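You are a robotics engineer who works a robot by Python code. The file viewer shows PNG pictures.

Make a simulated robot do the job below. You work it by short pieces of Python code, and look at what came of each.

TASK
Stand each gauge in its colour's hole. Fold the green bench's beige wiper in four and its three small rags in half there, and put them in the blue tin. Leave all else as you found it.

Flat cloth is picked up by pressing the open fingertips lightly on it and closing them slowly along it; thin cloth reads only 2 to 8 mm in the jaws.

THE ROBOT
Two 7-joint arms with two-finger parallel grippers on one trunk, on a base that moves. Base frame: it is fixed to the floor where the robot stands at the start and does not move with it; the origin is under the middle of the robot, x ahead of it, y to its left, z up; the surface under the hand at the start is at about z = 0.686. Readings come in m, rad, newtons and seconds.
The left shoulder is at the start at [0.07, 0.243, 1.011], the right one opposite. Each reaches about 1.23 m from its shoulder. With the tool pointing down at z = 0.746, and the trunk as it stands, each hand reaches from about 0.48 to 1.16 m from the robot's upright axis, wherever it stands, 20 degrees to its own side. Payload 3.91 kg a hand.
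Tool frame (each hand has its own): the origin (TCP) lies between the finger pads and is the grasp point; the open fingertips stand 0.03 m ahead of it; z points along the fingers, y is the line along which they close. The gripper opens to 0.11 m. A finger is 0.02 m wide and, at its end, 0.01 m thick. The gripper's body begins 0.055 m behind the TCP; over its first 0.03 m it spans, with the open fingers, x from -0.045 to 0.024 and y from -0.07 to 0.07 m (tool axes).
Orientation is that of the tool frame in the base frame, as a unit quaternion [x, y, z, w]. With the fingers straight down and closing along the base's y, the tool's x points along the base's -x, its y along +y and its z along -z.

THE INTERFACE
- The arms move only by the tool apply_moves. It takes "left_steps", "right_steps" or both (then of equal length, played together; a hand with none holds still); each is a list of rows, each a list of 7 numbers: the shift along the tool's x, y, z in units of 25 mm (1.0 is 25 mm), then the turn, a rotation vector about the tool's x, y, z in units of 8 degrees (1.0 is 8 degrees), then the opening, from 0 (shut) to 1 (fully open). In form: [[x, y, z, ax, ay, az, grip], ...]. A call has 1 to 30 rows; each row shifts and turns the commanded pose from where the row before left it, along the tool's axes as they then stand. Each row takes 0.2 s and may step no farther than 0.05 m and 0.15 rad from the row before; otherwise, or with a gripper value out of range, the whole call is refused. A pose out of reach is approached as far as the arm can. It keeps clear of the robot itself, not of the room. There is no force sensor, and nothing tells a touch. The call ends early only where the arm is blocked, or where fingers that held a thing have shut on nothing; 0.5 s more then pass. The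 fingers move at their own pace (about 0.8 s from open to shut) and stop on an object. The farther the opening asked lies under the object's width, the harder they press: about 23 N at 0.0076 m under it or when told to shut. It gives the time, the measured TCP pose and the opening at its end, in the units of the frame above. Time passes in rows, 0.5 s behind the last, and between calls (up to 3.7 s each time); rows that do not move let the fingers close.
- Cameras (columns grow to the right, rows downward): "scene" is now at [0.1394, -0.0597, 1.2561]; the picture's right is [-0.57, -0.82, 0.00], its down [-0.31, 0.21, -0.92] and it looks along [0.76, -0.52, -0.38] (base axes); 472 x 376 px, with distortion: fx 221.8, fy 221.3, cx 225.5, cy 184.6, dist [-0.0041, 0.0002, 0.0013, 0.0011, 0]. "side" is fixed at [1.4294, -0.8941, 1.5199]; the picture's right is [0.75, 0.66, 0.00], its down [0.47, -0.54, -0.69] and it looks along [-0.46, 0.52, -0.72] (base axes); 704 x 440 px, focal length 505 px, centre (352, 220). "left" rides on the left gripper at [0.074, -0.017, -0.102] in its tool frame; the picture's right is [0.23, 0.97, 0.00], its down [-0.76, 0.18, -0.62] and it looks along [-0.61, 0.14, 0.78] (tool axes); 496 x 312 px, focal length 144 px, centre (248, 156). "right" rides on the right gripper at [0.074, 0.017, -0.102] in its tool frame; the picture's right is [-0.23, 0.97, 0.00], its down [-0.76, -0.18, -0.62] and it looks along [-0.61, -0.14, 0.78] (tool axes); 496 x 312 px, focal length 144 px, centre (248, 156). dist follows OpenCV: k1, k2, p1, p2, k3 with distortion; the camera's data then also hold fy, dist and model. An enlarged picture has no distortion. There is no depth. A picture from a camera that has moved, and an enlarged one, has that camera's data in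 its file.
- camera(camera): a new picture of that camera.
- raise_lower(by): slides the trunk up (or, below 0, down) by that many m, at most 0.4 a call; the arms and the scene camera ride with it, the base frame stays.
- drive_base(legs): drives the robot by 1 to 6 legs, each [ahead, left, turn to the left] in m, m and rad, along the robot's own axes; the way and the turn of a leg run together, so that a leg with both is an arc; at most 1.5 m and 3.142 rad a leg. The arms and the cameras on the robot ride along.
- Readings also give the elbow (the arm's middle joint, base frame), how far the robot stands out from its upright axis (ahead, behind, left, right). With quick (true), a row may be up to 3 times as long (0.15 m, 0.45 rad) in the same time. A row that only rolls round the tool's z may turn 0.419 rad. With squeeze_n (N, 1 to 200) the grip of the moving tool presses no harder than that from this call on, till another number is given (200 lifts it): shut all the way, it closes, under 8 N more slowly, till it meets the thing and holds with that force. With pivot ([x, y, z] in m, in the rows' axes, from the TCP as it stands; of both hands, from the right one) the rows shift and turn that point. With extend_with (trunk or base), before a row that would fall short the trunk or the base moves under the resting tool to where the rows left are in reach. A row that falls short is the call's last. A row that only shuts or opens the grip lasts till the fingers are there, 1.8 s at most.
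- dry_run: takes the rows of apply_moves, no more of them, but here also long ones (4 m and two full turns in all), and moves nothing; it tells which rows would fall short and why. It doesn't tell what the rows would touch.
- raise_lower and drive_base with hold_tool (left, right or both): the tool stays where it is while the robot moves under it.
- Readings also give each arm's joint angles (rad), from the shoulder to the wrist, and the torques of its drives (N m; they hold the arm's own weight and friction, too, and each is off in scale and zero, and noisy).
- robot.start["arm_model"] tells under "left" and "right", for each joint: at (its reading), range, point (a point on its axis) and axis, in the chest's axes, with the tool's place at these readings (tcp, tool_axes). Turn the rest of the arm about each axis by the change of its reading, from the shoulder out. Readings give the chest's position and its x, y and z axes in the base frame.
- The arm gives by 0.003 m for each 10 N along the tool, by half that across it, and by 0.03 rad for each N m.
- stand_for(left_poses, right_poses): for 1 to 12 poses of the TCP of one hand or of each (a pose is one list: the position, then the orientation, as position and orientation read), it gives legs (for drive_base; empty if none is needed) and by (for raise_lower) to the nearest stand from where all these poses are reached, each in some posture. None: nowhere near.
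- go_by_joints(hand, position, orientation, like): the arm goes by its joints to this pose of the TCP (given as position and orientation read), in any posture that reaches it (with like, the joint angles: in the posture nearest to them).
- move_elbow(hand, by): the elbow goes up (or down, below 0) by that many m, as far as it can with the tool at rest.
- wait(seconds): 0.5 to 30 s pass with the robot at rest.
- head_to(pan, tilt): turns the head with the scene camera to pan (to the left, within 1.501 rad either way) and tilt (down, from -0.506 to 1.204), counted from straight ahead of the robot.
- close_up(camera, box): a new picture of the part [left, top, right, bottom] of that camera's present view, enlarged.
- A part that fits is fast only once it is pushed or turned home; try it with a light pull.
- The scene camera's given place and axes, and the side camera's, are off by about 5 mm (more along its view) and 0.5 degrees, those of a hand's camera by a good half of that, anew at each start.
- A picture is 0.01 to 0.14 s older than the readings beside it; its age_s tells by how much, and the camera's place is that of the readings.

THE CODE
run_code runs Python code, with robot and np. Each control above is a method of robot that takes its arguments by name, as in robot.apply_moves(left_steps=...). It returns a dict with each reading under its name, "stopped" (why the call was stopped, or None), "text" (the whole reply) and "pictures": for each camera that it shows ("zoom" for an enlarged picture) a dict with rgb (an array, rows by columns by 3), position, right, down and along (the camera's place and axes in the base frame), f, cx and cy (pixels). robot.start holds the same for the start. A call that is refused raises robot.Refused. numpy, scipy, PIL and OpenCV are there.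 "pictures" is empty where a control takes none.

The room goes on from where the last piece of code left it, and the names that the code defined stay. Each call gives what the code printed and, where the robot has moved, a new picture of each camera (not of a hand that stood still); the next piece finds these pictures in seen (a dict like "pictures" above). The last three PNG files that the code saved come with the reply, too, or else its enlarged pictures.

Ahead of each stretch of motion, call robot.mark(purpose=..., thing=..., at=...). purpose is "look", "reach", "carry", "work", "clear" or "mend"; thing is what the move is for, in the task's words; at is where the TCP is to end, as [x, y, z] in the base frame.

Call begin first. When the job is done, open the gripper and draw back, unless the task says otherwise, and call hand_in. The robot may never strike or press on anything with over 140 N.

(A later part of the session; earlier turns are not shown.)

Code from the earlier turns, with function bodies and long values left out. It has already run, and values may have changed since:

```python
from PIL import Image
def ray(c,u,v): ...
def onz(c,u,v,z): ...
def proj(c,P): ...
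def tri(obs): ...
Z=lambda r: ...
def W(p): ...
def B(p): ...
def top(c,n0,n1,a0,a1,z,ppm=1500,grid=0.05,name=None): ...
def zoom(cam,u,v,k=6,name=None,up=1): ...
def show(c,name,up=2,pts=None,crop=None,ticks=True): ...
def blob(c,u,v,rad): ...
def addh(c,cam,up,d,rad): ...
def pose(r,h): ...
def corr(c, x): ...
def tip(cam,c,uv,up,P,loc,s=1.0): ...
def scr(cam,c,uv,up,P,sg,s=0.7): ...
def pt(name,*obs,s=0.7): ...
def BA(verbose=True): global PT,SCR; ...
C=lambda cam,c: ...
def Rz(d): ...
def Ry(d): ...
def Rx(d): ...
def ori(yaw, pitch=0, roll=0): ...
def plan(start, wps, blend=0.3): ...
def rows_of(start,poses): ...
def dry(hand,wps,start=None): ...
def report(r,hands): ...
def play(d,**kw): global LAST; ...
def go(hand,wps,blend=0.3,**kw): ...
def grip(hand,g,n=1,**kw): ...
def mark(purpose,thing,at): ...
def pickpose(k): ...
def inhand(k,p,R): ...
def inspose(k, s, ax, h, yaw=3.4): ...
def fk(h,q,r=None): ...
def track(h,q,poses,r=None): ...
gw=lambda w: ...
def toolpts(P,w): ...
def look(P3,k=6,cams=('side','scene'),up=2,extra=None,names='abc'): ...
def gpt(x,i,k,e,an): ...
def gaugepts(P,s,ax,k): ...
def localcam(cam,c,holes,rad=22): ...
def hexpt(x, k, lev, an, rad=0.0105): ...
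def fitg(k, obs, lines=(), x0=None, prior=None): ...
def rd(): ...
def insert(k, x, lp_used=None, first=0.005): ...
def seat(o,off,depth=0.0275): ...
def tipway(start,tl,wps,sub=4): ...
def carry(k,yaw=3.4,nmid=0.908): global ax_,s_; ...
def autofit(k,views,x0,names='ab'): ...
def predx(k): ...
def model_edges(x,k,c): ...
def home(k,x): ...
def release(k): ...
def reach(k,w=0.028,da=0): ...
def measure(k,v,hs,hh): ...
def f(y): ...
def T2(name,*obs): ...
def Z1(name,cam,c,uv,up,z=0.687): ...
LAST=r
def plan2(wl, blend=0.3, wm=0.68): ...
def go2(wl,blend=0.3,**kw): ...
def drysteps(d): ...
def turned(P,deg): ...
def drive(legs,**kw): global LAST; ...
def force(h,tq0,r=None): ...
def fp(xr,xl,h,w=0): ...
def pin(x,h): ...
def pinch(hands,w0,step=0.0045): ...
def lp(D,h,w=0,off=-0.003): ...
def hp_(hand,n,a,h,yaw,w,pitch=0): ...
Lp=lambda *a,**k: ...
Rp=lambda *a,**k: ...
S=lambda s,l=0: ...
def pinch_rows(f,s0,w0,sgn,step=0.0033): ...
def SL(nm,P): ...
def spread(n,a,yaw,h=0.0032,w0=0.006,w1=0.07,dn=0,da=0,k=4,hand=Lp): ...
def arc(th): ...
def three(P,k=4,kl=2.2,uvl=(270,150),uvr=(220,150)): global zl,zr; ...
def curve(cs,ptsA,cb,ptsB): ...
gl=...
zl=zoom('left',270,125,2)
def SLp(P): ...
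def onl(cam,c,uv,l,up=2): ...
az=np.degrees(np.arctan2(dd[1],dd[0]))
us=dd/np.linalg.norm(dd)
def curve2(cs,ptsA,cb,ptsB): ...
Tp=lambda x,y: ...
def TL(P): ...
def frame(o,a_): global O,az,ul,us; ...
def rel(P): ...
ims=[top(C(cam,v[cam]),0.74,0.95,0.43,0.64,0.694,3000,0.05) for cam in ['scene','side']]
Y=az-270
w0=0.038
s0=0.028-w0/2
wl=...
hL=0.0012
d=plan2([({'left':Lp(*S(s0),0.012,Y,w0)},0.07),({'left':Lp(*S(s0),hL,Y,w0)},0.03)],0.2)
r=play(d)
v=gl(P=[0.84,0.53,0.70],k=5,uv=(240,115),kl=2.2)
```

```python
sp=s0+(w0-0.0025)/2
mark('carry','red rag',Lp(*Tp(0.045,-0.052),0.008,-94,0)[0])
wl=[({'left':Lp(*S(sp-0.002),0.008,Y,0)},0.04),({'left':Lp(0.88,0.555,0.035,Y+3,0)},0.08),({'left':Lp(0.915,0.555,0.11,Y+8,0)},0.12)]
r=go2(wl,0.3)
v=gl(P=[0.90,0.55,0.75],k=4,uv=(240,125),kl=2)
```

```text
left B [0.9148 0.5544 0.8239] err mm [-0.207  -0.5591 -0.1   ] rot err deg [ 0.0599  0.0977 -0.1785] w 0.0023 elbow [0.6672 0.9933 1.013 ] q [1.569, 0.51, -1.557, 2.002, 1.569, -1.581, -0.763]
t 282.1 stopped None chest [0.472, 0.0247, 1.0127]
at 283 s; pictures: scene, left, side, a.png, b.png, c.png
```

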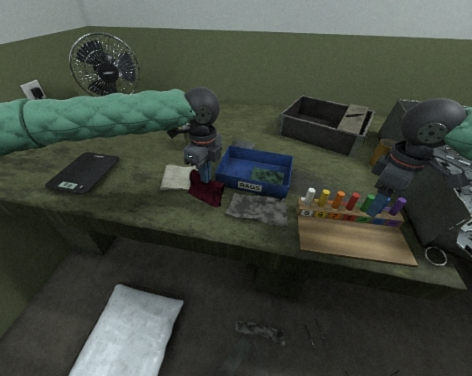

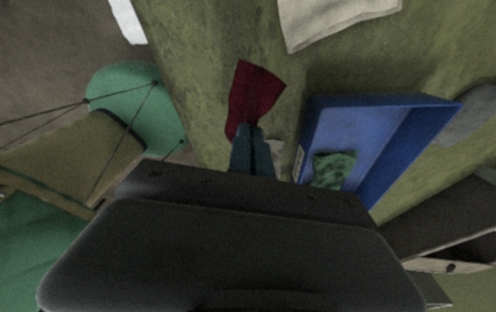

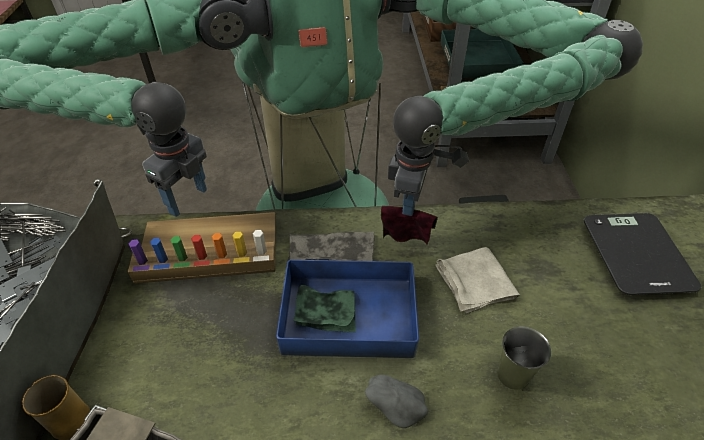

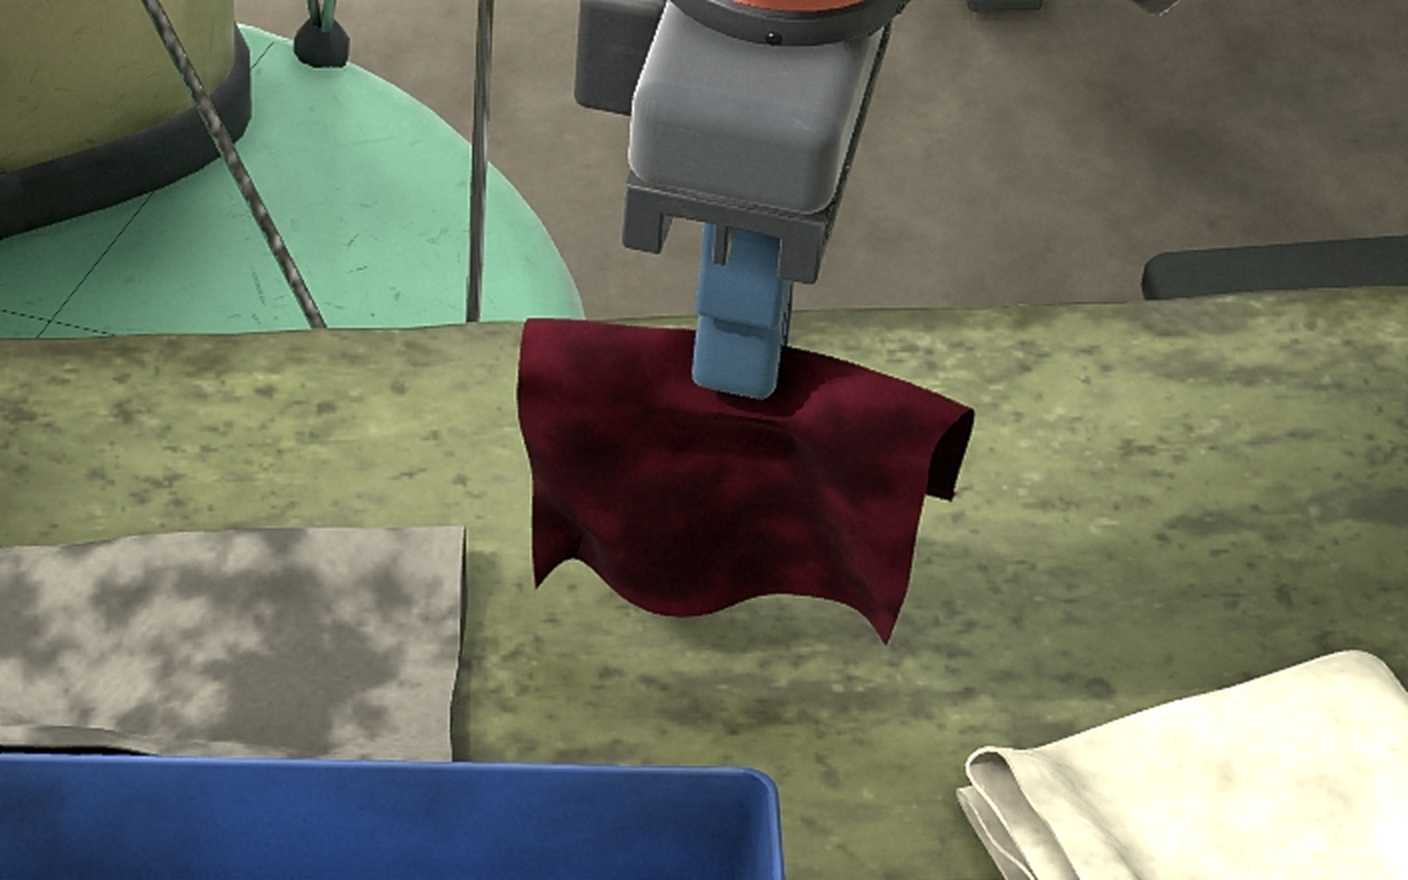

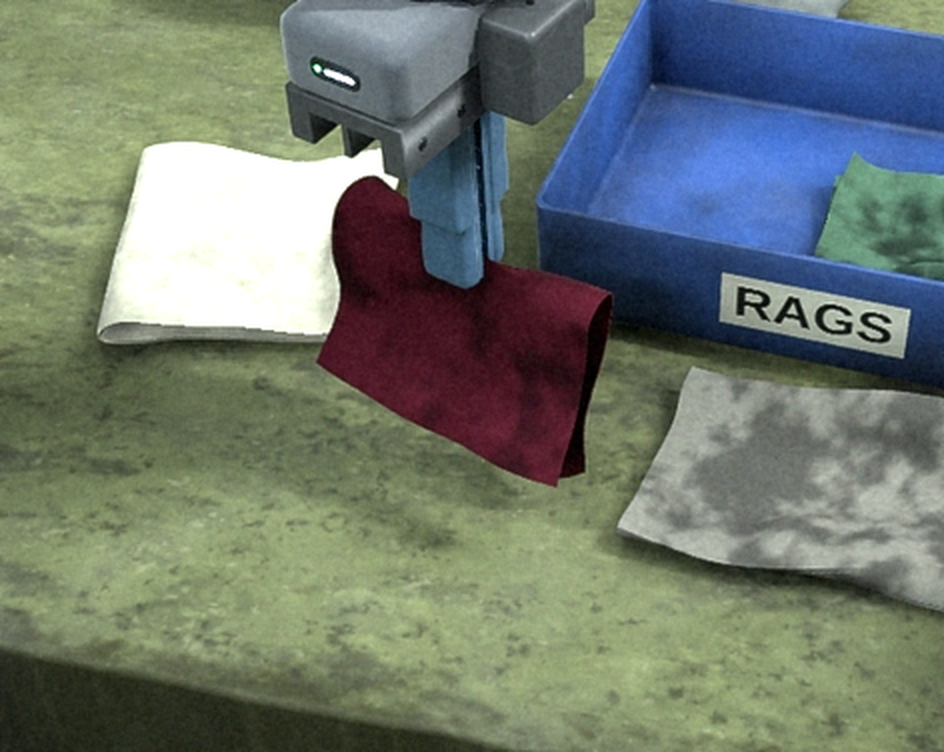

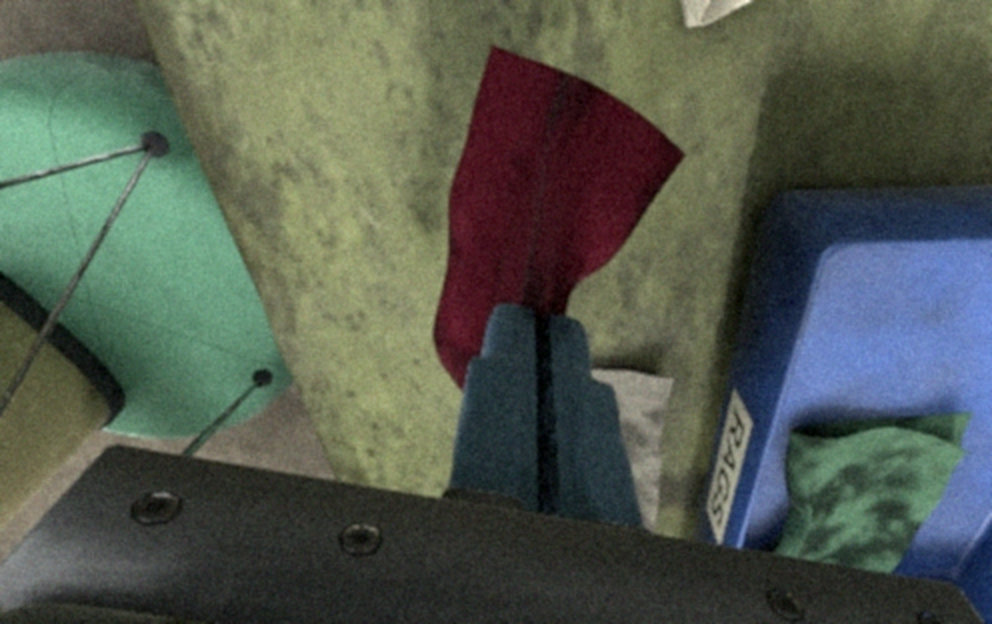

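```python
def relh(P):
    p,R=pose(LAST,'left');tip=p+0.03*R[:,2];q=W(P)-tip
    return 'along y %.4f  along x %.4f  z %.4f'%(q@R[:,1],q@R[:,0],q[2])
print(B(pose(LAST,'left')[1][:,1]),B(pose(LAST,'left')[1][:,0]))
print(relh(T2('lowL',('side',v['side'],(887,644),2),('left',zl,(685,155),2))))
print(relh(T2('lowR',('side',v['side'],(537,588),2),('scene',v['scene'],(584,472),2))))
print(relh(T2('topL',('side',v['side'],(951,500),2),('scene',v['scene'],(317,361),2),('left',zl,(492,46),2))))
print(relh(T2('creaseL',('side',v['side'],(973,409),2),('scene',v['scene'],(372,176),2))))
print(relh(T2('creaseR',('side',v['side'],(524,320),2),('scene',v['scene'],(612,295),2))))
c=C('scene',v['scene'])
for z in (0.71,0.72,0.73): print(relh(B(onz(c,556/2,485/2,z))))
```

```text
[ 0.9445 -0.3285 -0.002 ] [0.3285 0.9445 0.0004]
lowL [0.9647 0.5874 0.7411] 2.8
along y 0.0365  along x 0.0475  z -0.0528
lowR [0.9056 0.508  0.6995] 0.9
along y 0.0068  along x -0.0469  z -0.0944
topL [0.91   0.617  0.7339] 0.6
along y -0.0249  along x 0.0574  z -0.0600
creaseL [0.9453 0.604  0.8035] 4.0
along y 0.0126  along x 0.0569  z 0.0096
creaseR [0.9028 0.4982 0.7992] 1.4
along y 0.0072  along x -0.0571  z 0.0053
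along y -0.0127  along x -0.0457  z -0.0839
along y -0.0201  along x -0.0508  z -0.0739
along y -0.0275  along x -0.0558  z -0.0639
at 283 s; pictures: none, as the robot has not moved
```

```python
yT=-0.052
wl=[({'left':Lp(0.925,0.46,0.13,-100,0)},0.15),({'left':Lp(*Tp(-0.145,yT+0.005),0.128,-94,0)},0.14),({'left':Lp(*Tp(-0.11,yT),0.115,-94,0)},0.1),({'left':Lp(*Tp(-0.075,yT),0.095,-94,0)},0.08),({'left':Lp(*Tp(-0.04,yT),0.085,-94,0)},0.08),({'left':Lp(*Tp(-0.008,yT),0.078,-94,0)},0.08)]
d=plan2(wl,0.3)
r=drysteps(d)
if 'every row' in r['text']:
    r=play(d)
    v=gl(P=[1.06,0.38,0.73],k=4,uv=(235,125),kl=2)
```

```text
every row is in reach
left B [1.0775 0.3734 0.7909] err mm [-0.8916  0.0205 -1.1   ] rot err deg [-0.0466 -0.1047 -0.0142] w 0.0023 elbow [0.7945 0.7939 1.003 ] q [1.552, 0.07, -1.597, 1.484, 1.548, -1.536, -0.574]
t 286.6 stopped None chest [0.4718, 0.0226, 1.0136]
at 287 s; pictures: scene, left, side, a.png, b.png, c.png
```

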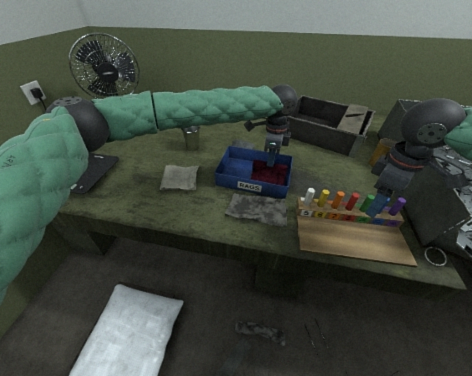

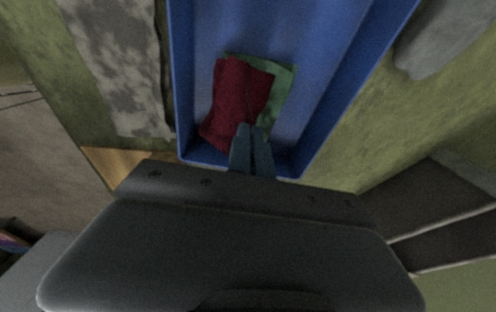

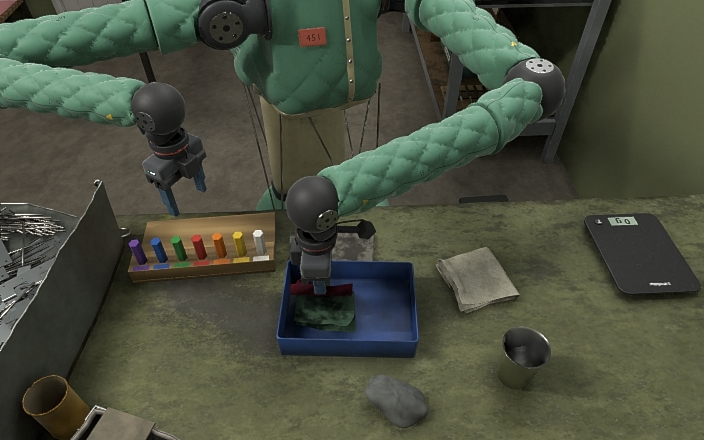

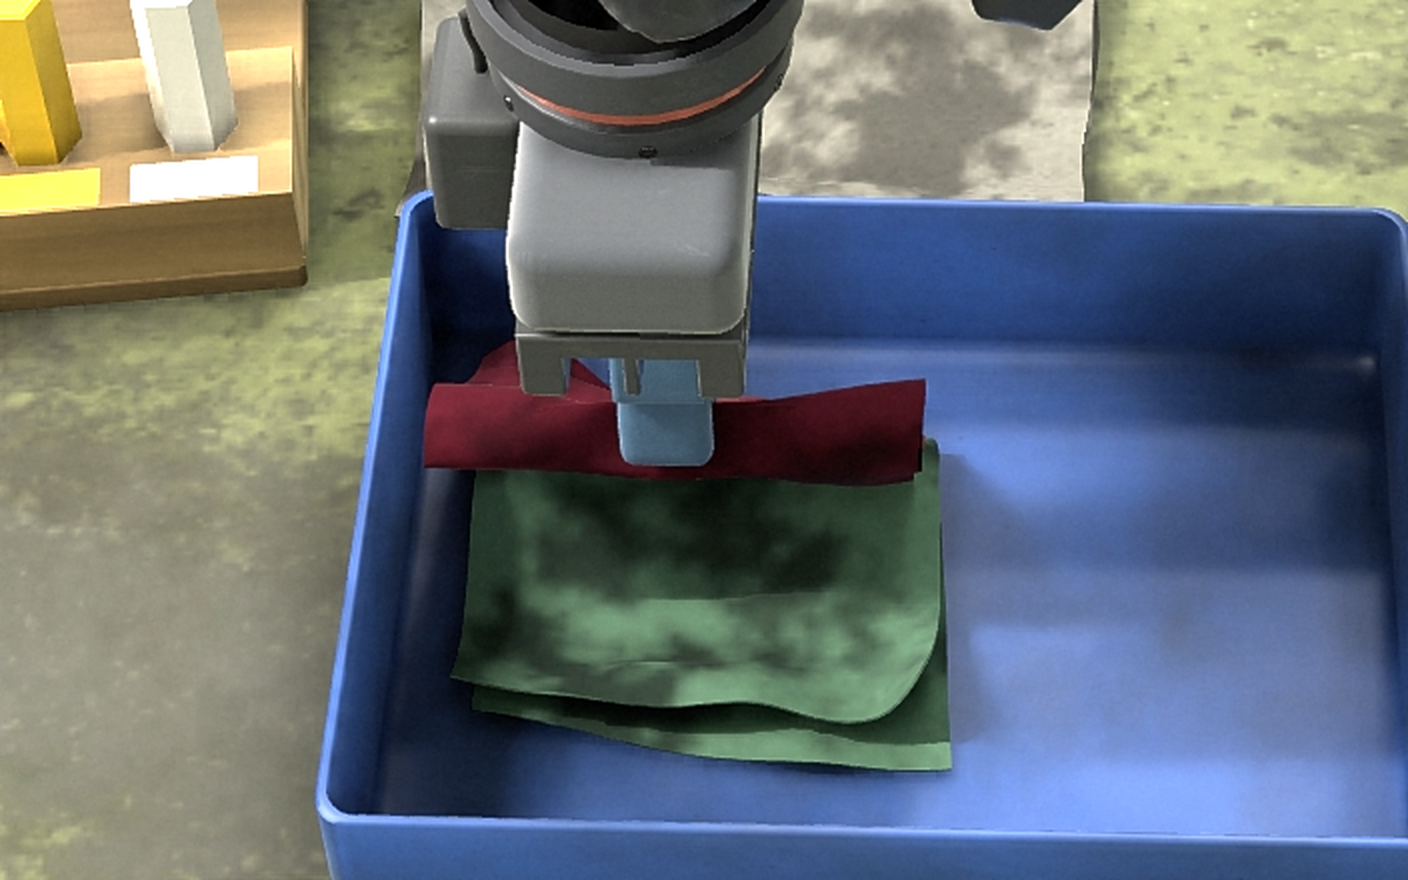

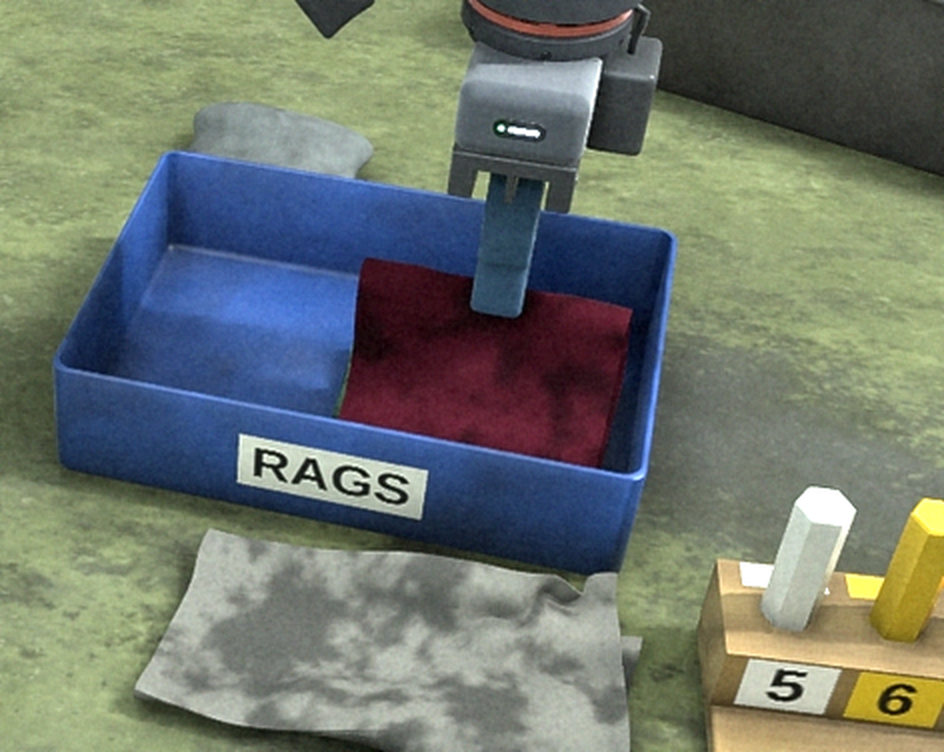

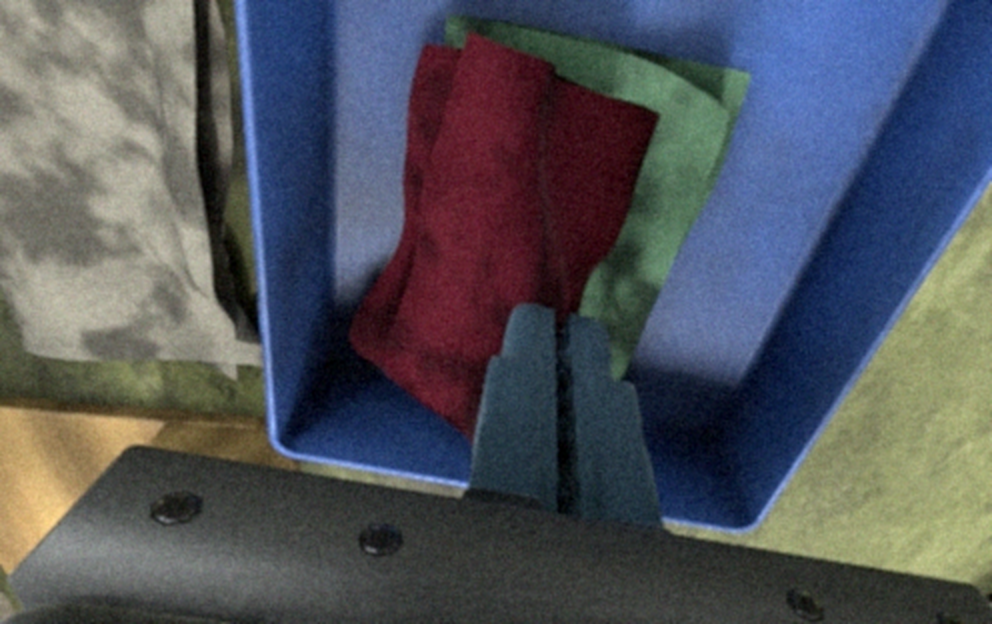

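```python
pts=[(0.002,0.070),(0.011,0.059),(0.018,0.046),(0.023,0.032),(0.026,0.020),(0.027,0.012)]
r=play({'left':[Lp(*Tp(x,yT),h,-94,0) for x,h in pts]})
v0=look(W([1.08,0.38,0.70]),k=4,cams=('side',))
mark('clear','red rag',Lp(*Tp(0.03,yT+0.02),0.09,-94,0.03)[0])
r=play({'left':[Lp(*Tp(0.030,yT),0.0122,-94,0.013),Lp(*Tp(0.033,yT),0.013,-94,0.026),Lp(*Tp(0.033,yT),0.024,-94,0.026),Lp(*Tp(0.033,yT),0.045,-94,0.026),Lp(*Tp(0.031,yT+0.005),0.07,-94,0.028),Lp(*Tp(0.027,yT+0.02),0.09,-92,0.03)]})
v=gl(P=[1.07,0.38,0.70],k=4.5,uv=(235,125),kl=2)
```

```text
left B [1.1126 0.3706 0.7254] err mm [-0.7494 -0.3915 -0.6   ] rot err deg [-0.0581  0.1513 -0.0142] w 0.0023 elbow [0.8006 0.7686 0.964 ] q [1.482, 0.021, -1.627, 1.354, 1.492, -1.489, -0.649]
t 288.6 stopped None chest [0.4717, 0.0226, 1.0136]
left B [1.1138 0.3906 0.8033] err mm [-0.8677 -0.3063 -0.7   ] rot err deg [-0.0159  0.2557 -0.0566] w 0.0304 elbow [0.7974 0.7869 1.005 ] q [1.559, 0.056, -1.574, 1.386, 1.555, -1.559, -0.623]
t 290.7 stopped None chest [0.4718, 0.0226, 1.0111]
at 291 s; pictures: scene, left, side, a.png, b.png, c.png
```

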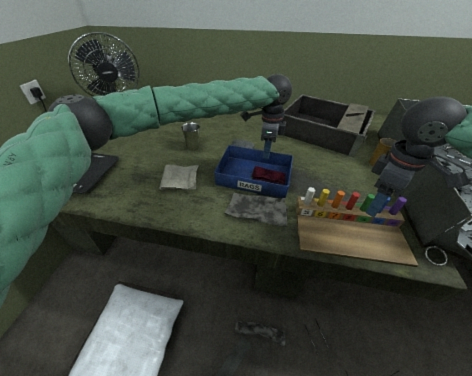

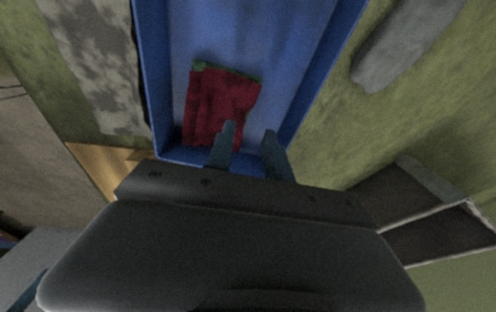

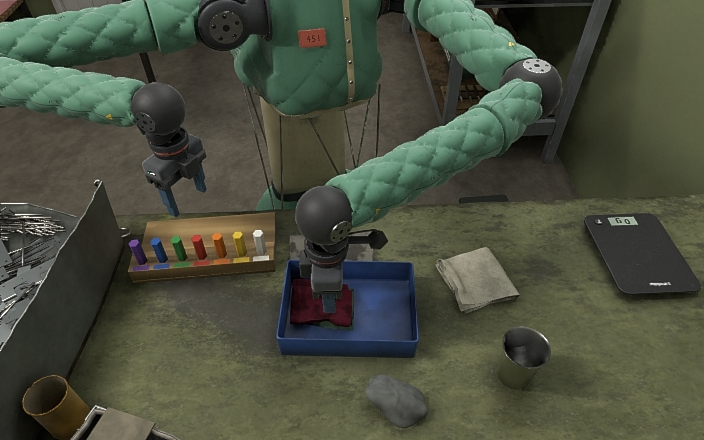

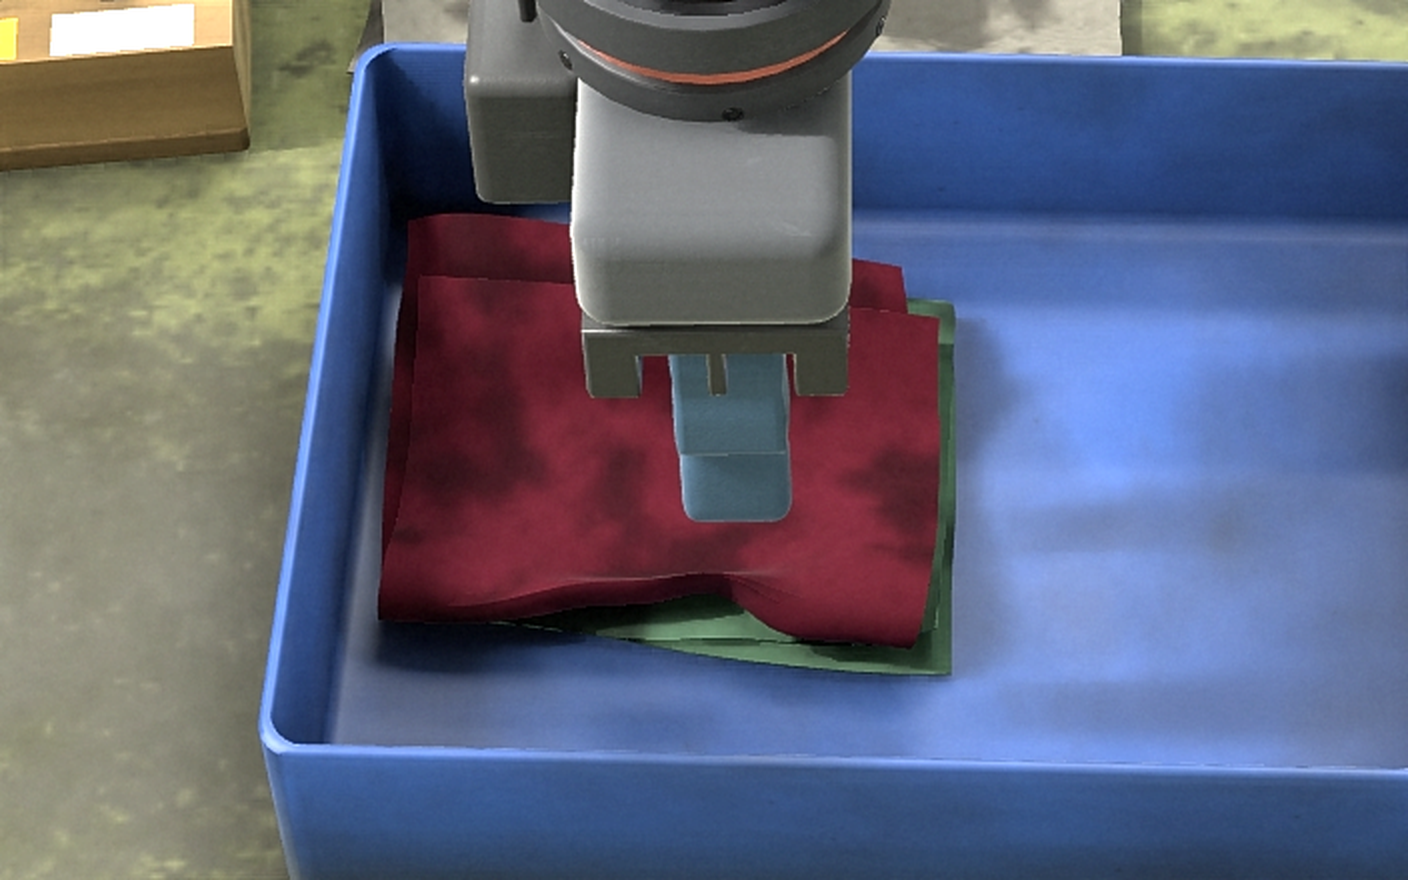

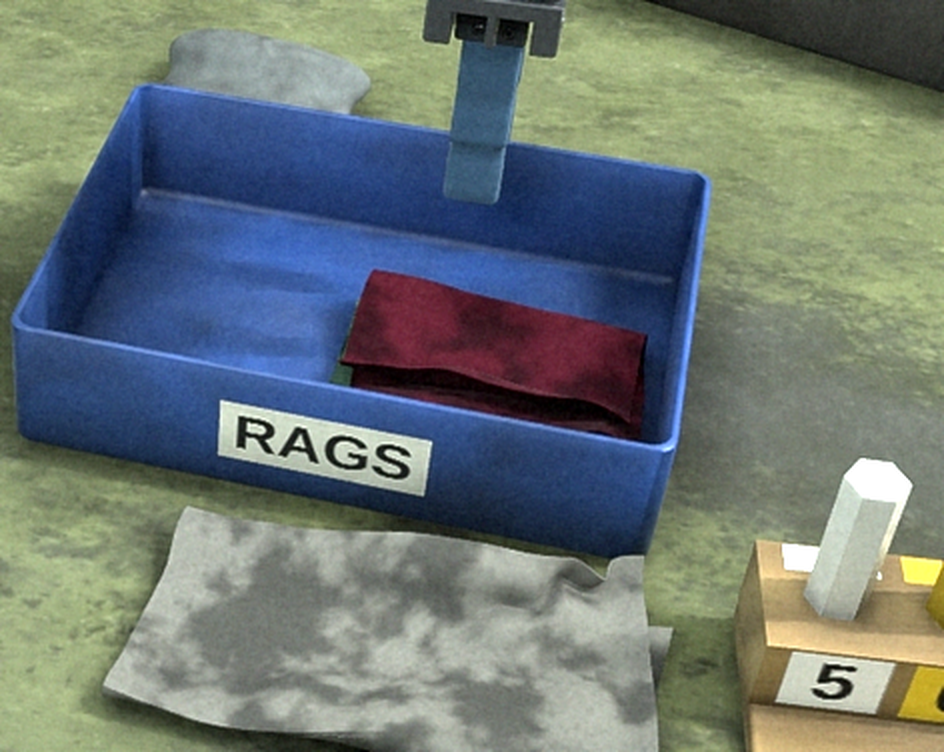

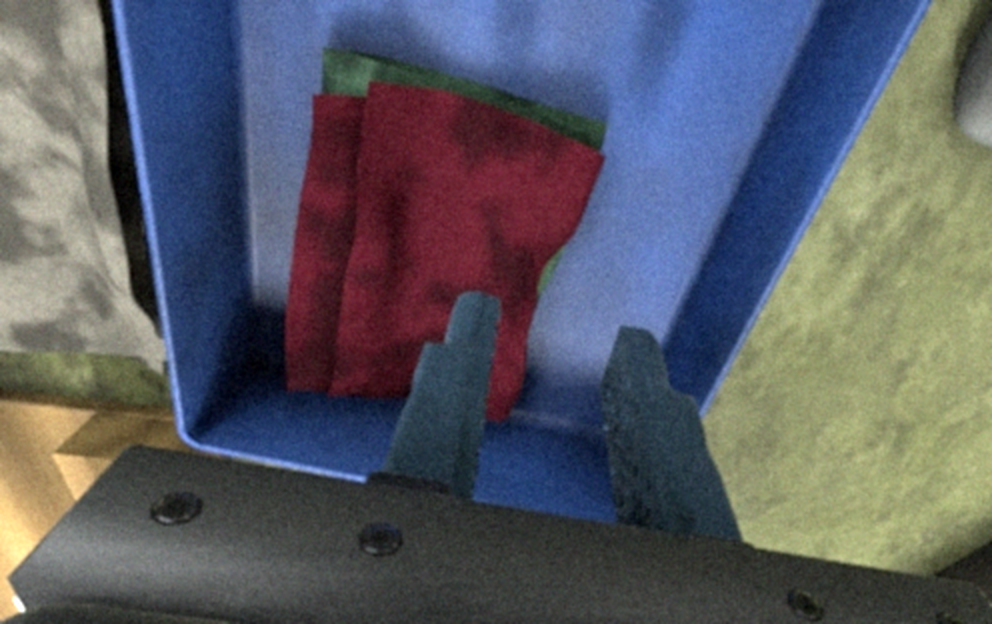

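```python
for nm,P in [('topL',T2('topL',('side',v['side'],(940,319),2),('left',zl,(370,83),2),('scene',v['scene'],(340,363),2))),
             ('lowL',T2('lowL',('side',v['side'],(901,267),2),('left',zl,(314,96),2))),
             ('topR',T2('topR',('side',v['side'],(419,277),2),('left',zl,(331,395),2),('scene',v['scene'],(631,423),2))),
             ('lowR',T2('lowR',('side',v['side'],(409,222),2),('left',zl,(286,389),2))),
             ('creaseL',T2('creaseL',('side',v['side'],(915,640),2),('left',zl,(604,155),2))),
             ('creaseR',T2('creaseR',('side',v['side'],(379,610),2),('left',zl,(505,420),2)))]: print(nm,TL(P),round(P[2]-0.686,3))
vw=look(W([1.02,0.69,0.70]),k=5)
ims=[top(C(cam,vw[cam]),0.90,1.13,0.57,0.80,0.696,2800,0.05) for cam in ['scene','side']]
Image.fromarray(np.clip(np.hstack(ims)*1.1,0,255).astype(np.uint8)).save('c.png')
```

```text
topL [1.0515 0.4323 0.7143] 1.2
lowL [1.0369 0.4253 0.7154] 0.8
topR [1.037  0.3193 0.7165] 1.8
lowR [1.0185 0.3162 0.7128] 1.5
creaseL [1.1245 0.4244 0.7039] 0.6
creaseR [1.1097 0.3111 0.7013] 0.4
topL [-0.0389  0.0049] 0.028
lowL [-0.0531 -0.0031] 0.029
topR [-0.0455 -0.1088] 0.03
lowR [-0.0638 -0.1132] 0.027
creaseL [0.0344 0.0021] 0.018
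creaseR [ 0.0275 -0.1119] 0.015
at 291 s; pictures: a.png, b.png, c.png
```

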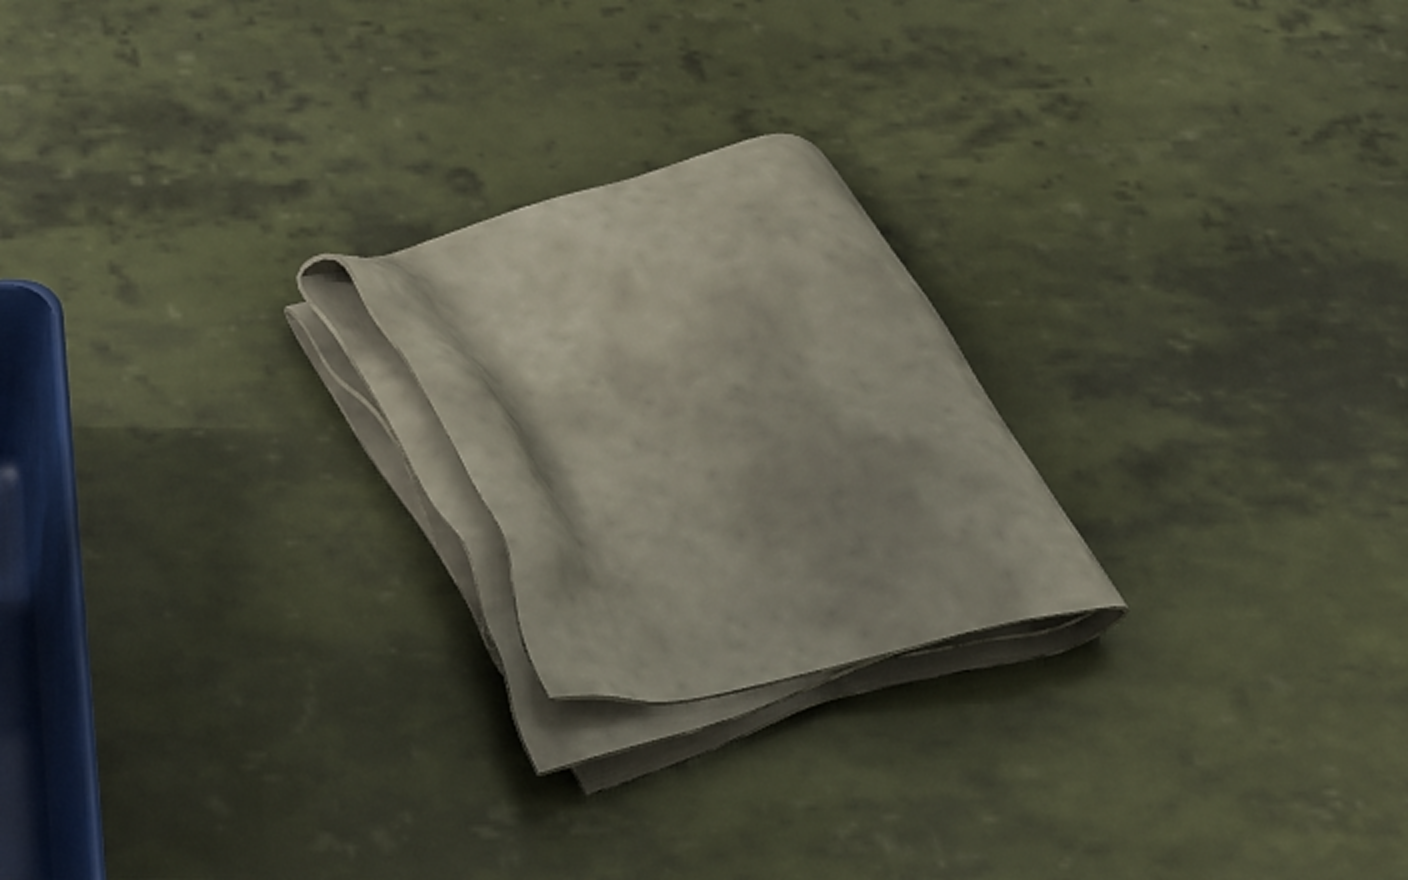

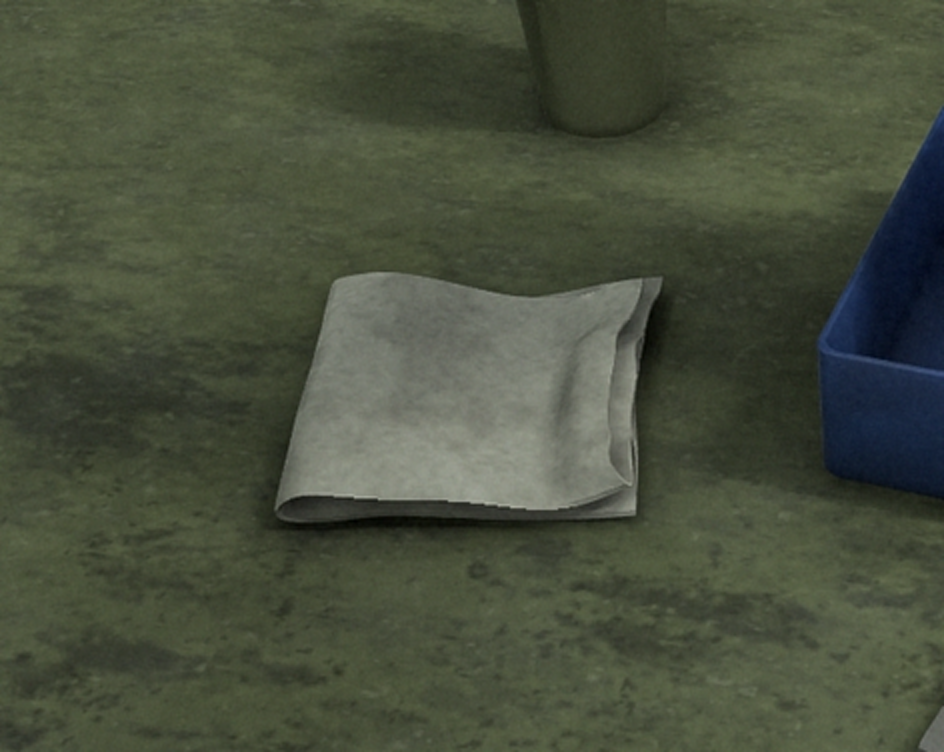

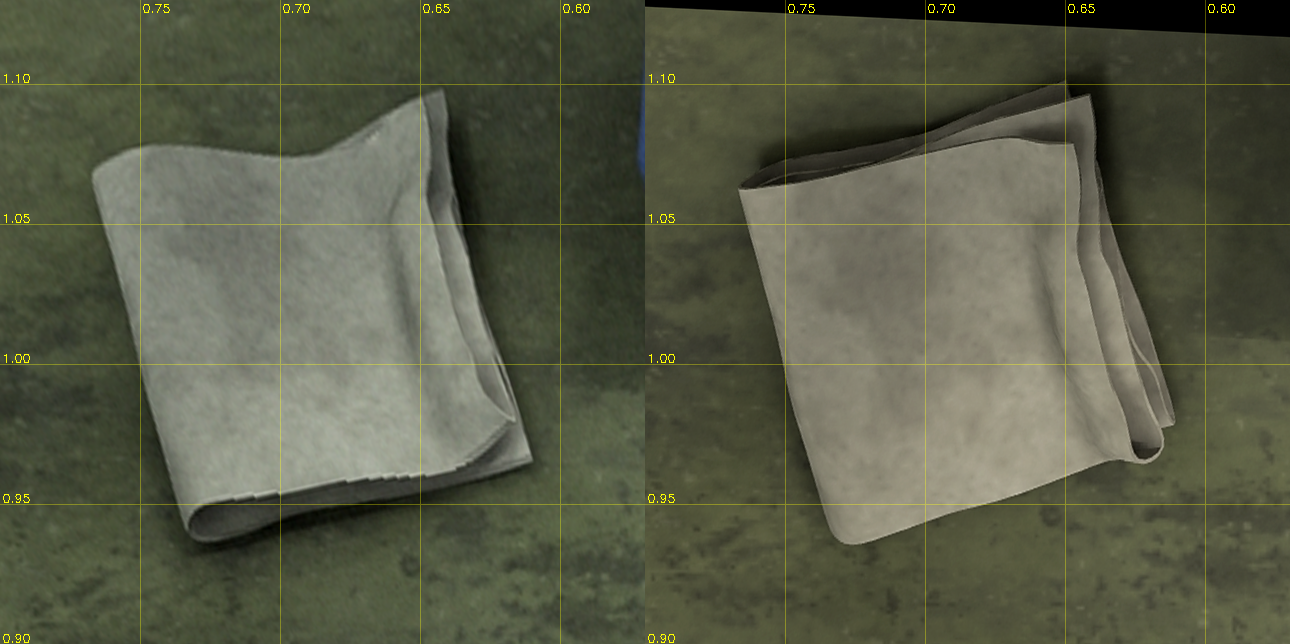

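```python
frame((1.001,0.752),-76.8)
Y=az+90
def Lr(s_in,h_in,w,tilt,Y=Y,l=0):
    # inner finger's inner tip edge at s_in,h_in ; outer finger lower by the tilt
    R=ori(Y,0,-tilt);e=W([*S(s_in,l),0.686+h_in-0.002]);t=e+R[:,1]*max(w,0.005)/2
    return (t-0.03*R[:,2],R,gw(w))
print(B(ori(Y,0,-5)[:,1]),-us)
w0=0.047;si=0.036;tl=lambda w:min(8,np.degrees(np.arcsin(0.004/(w+0.007))))
mark('reach','beige wiper',Lr(si,0.004,w0,tl(w0))[0])
wl=[({'left':Lp(1.05,0.58,0.095,-40,0.04)},0.2),({'left':Lr(si,0.065,w0,tl(w0),Y-8)},0.2),({'left':Lr(si,0.03,w0,tl(w0))},0.1),({'left':Lr(si,0.014,w0,tl(w0))},0.06),({'left':Lr(si,0.0042,w0,tl(w0))},0.03)]
d=plan2(wl,0.3);d['left']+=[Lr(si,0.0041,w0,tl(w0))]
r=drysteps(d)
if 'every row' in r['text']:
    r=play(d)
    v=gl(P=[1.01,0.72,0.70],k=5,uv=(240,115),kl=2.2)
```

```text
[-0.2275  0.9699 -0.0872] [-0.2284  0.9736]
every row is in reach
left B [1.0024 0.7418 0.7192] err mm [-0.9612 -0.1756  2.9232] rot err deg [ 0.1805  0.0372 -0.1149] w 0.0472 elbow [0.592  1.0521 0.955 ] q [1.449, 0.682, -1.585, 1.738, 1.499, -1.433, 0.937]
t 294.5 stopped None chest [0.4718, 0.0258, 1.0094]
at 295 s; pictures: scene, left, side, a.png, b.png, c.png
```

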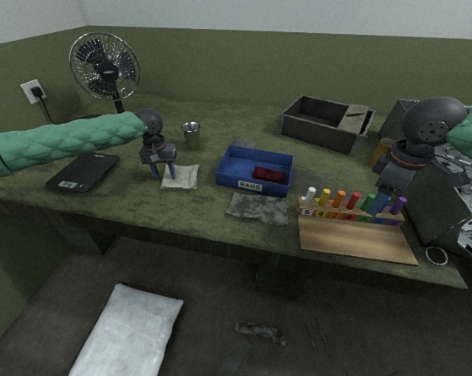

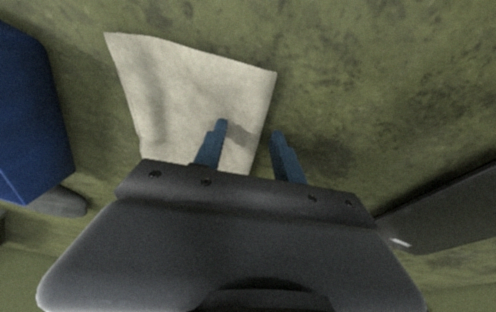

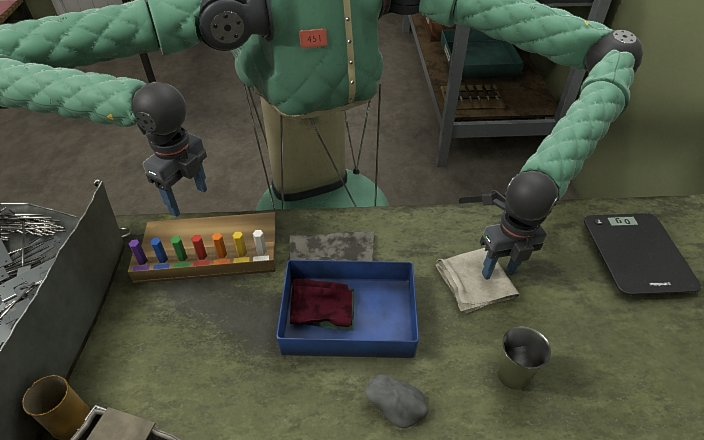

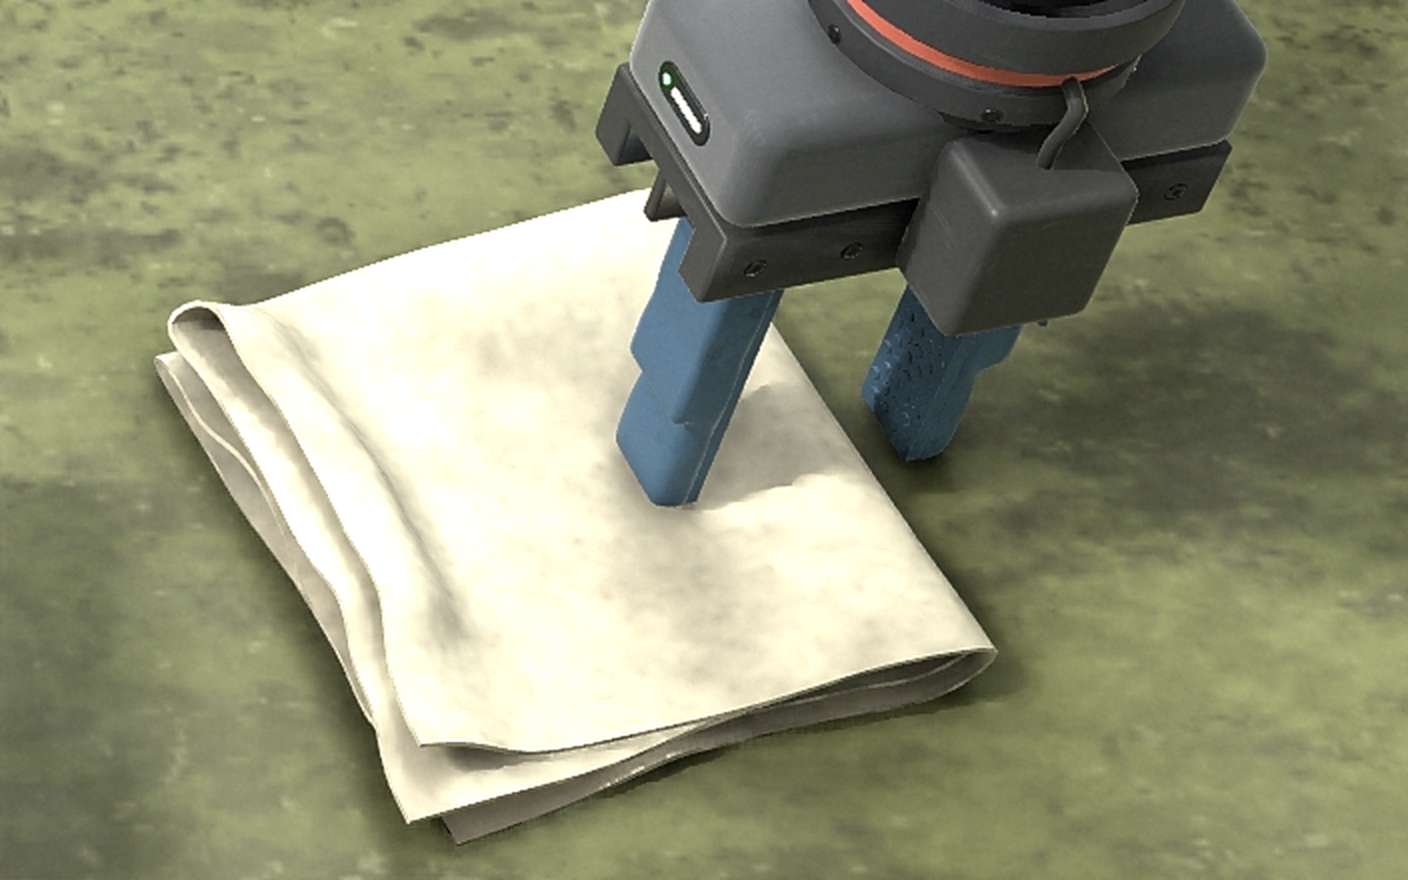

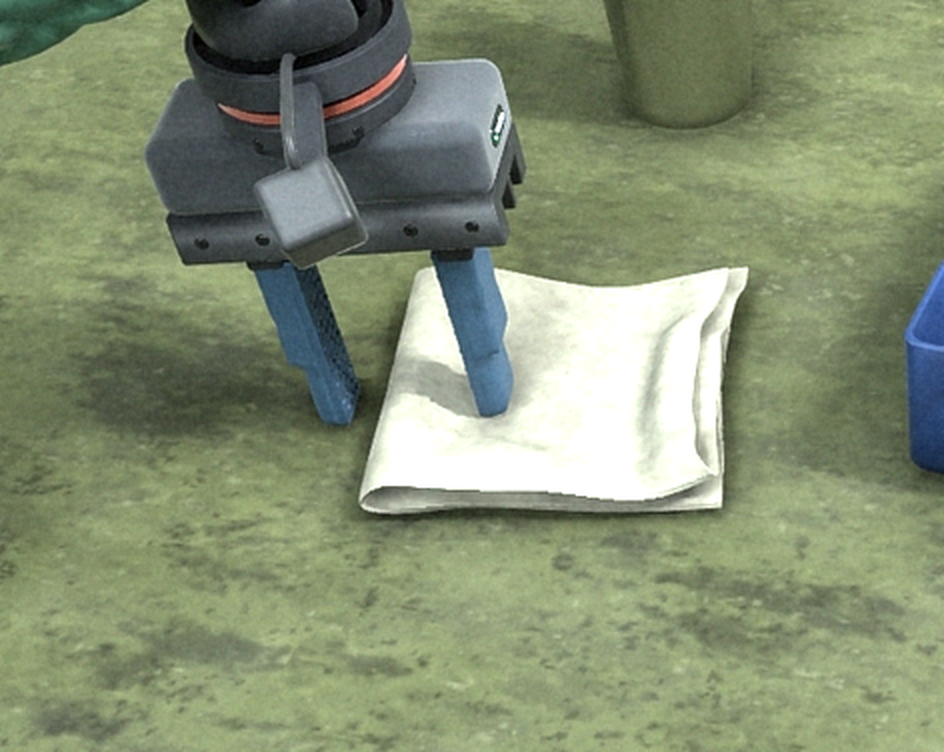

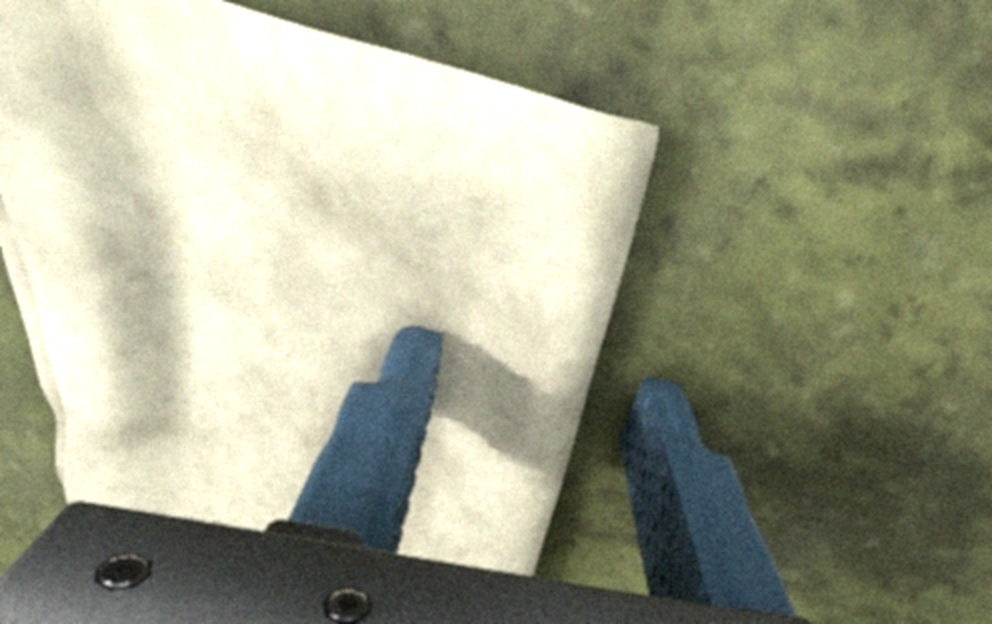

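```python
ws=list(np.arange(w0-0.0033,0.004,-0.0033))+[0.0]
p=[Lr(si,0.0041,w,tl(w)) for w in ws];p+=[p[-1]]
r=play({'left':p})
def gl(P,k=6,uv=(228,95),kl=2,g=1.8):
    global zl
    v=look(W(P),k=k,cams=('side','scene'),names='ab')
    for cam,nm in (('side','a'),('scene','b')): Image.fromarray(np.clip(v[cam]['rgb']*g,0,255).astype(np.uint8)).resize(tuple(2*x for x in v[cam]['rgb'].shape[1::-1]),Image.LANCZOS).save(nm+'.png')
    zl=zoom('left',*uv,kl);Image.fromarray(np.clip(zl['rgb']*g,0,255).astype(np.uint8)).resize((992,624),Image.LANCZOS).save('c.png')
    return v
v=gl(P=[1.01,0.70,0.70],k=5,uv=(225,105),kl=2,g=1.25)
```

```text
left B [1.007  0.7228 0.7202] err mm [-0.6568 -0.614   2.7399] rot err deg [-0.0383  0.2963  0.1945] w 0.007 elbow [0.5963 1.0479 0.949 ] q [1.429, 0.67, -1.564, 1.733, 1.529, -1.393, 0.942]
t 297.6 stopped None chest [0.4718, 0.0259, 1.0113]
at 298 s; pictures: scene, left, side, a.png, b.png, c.png
```

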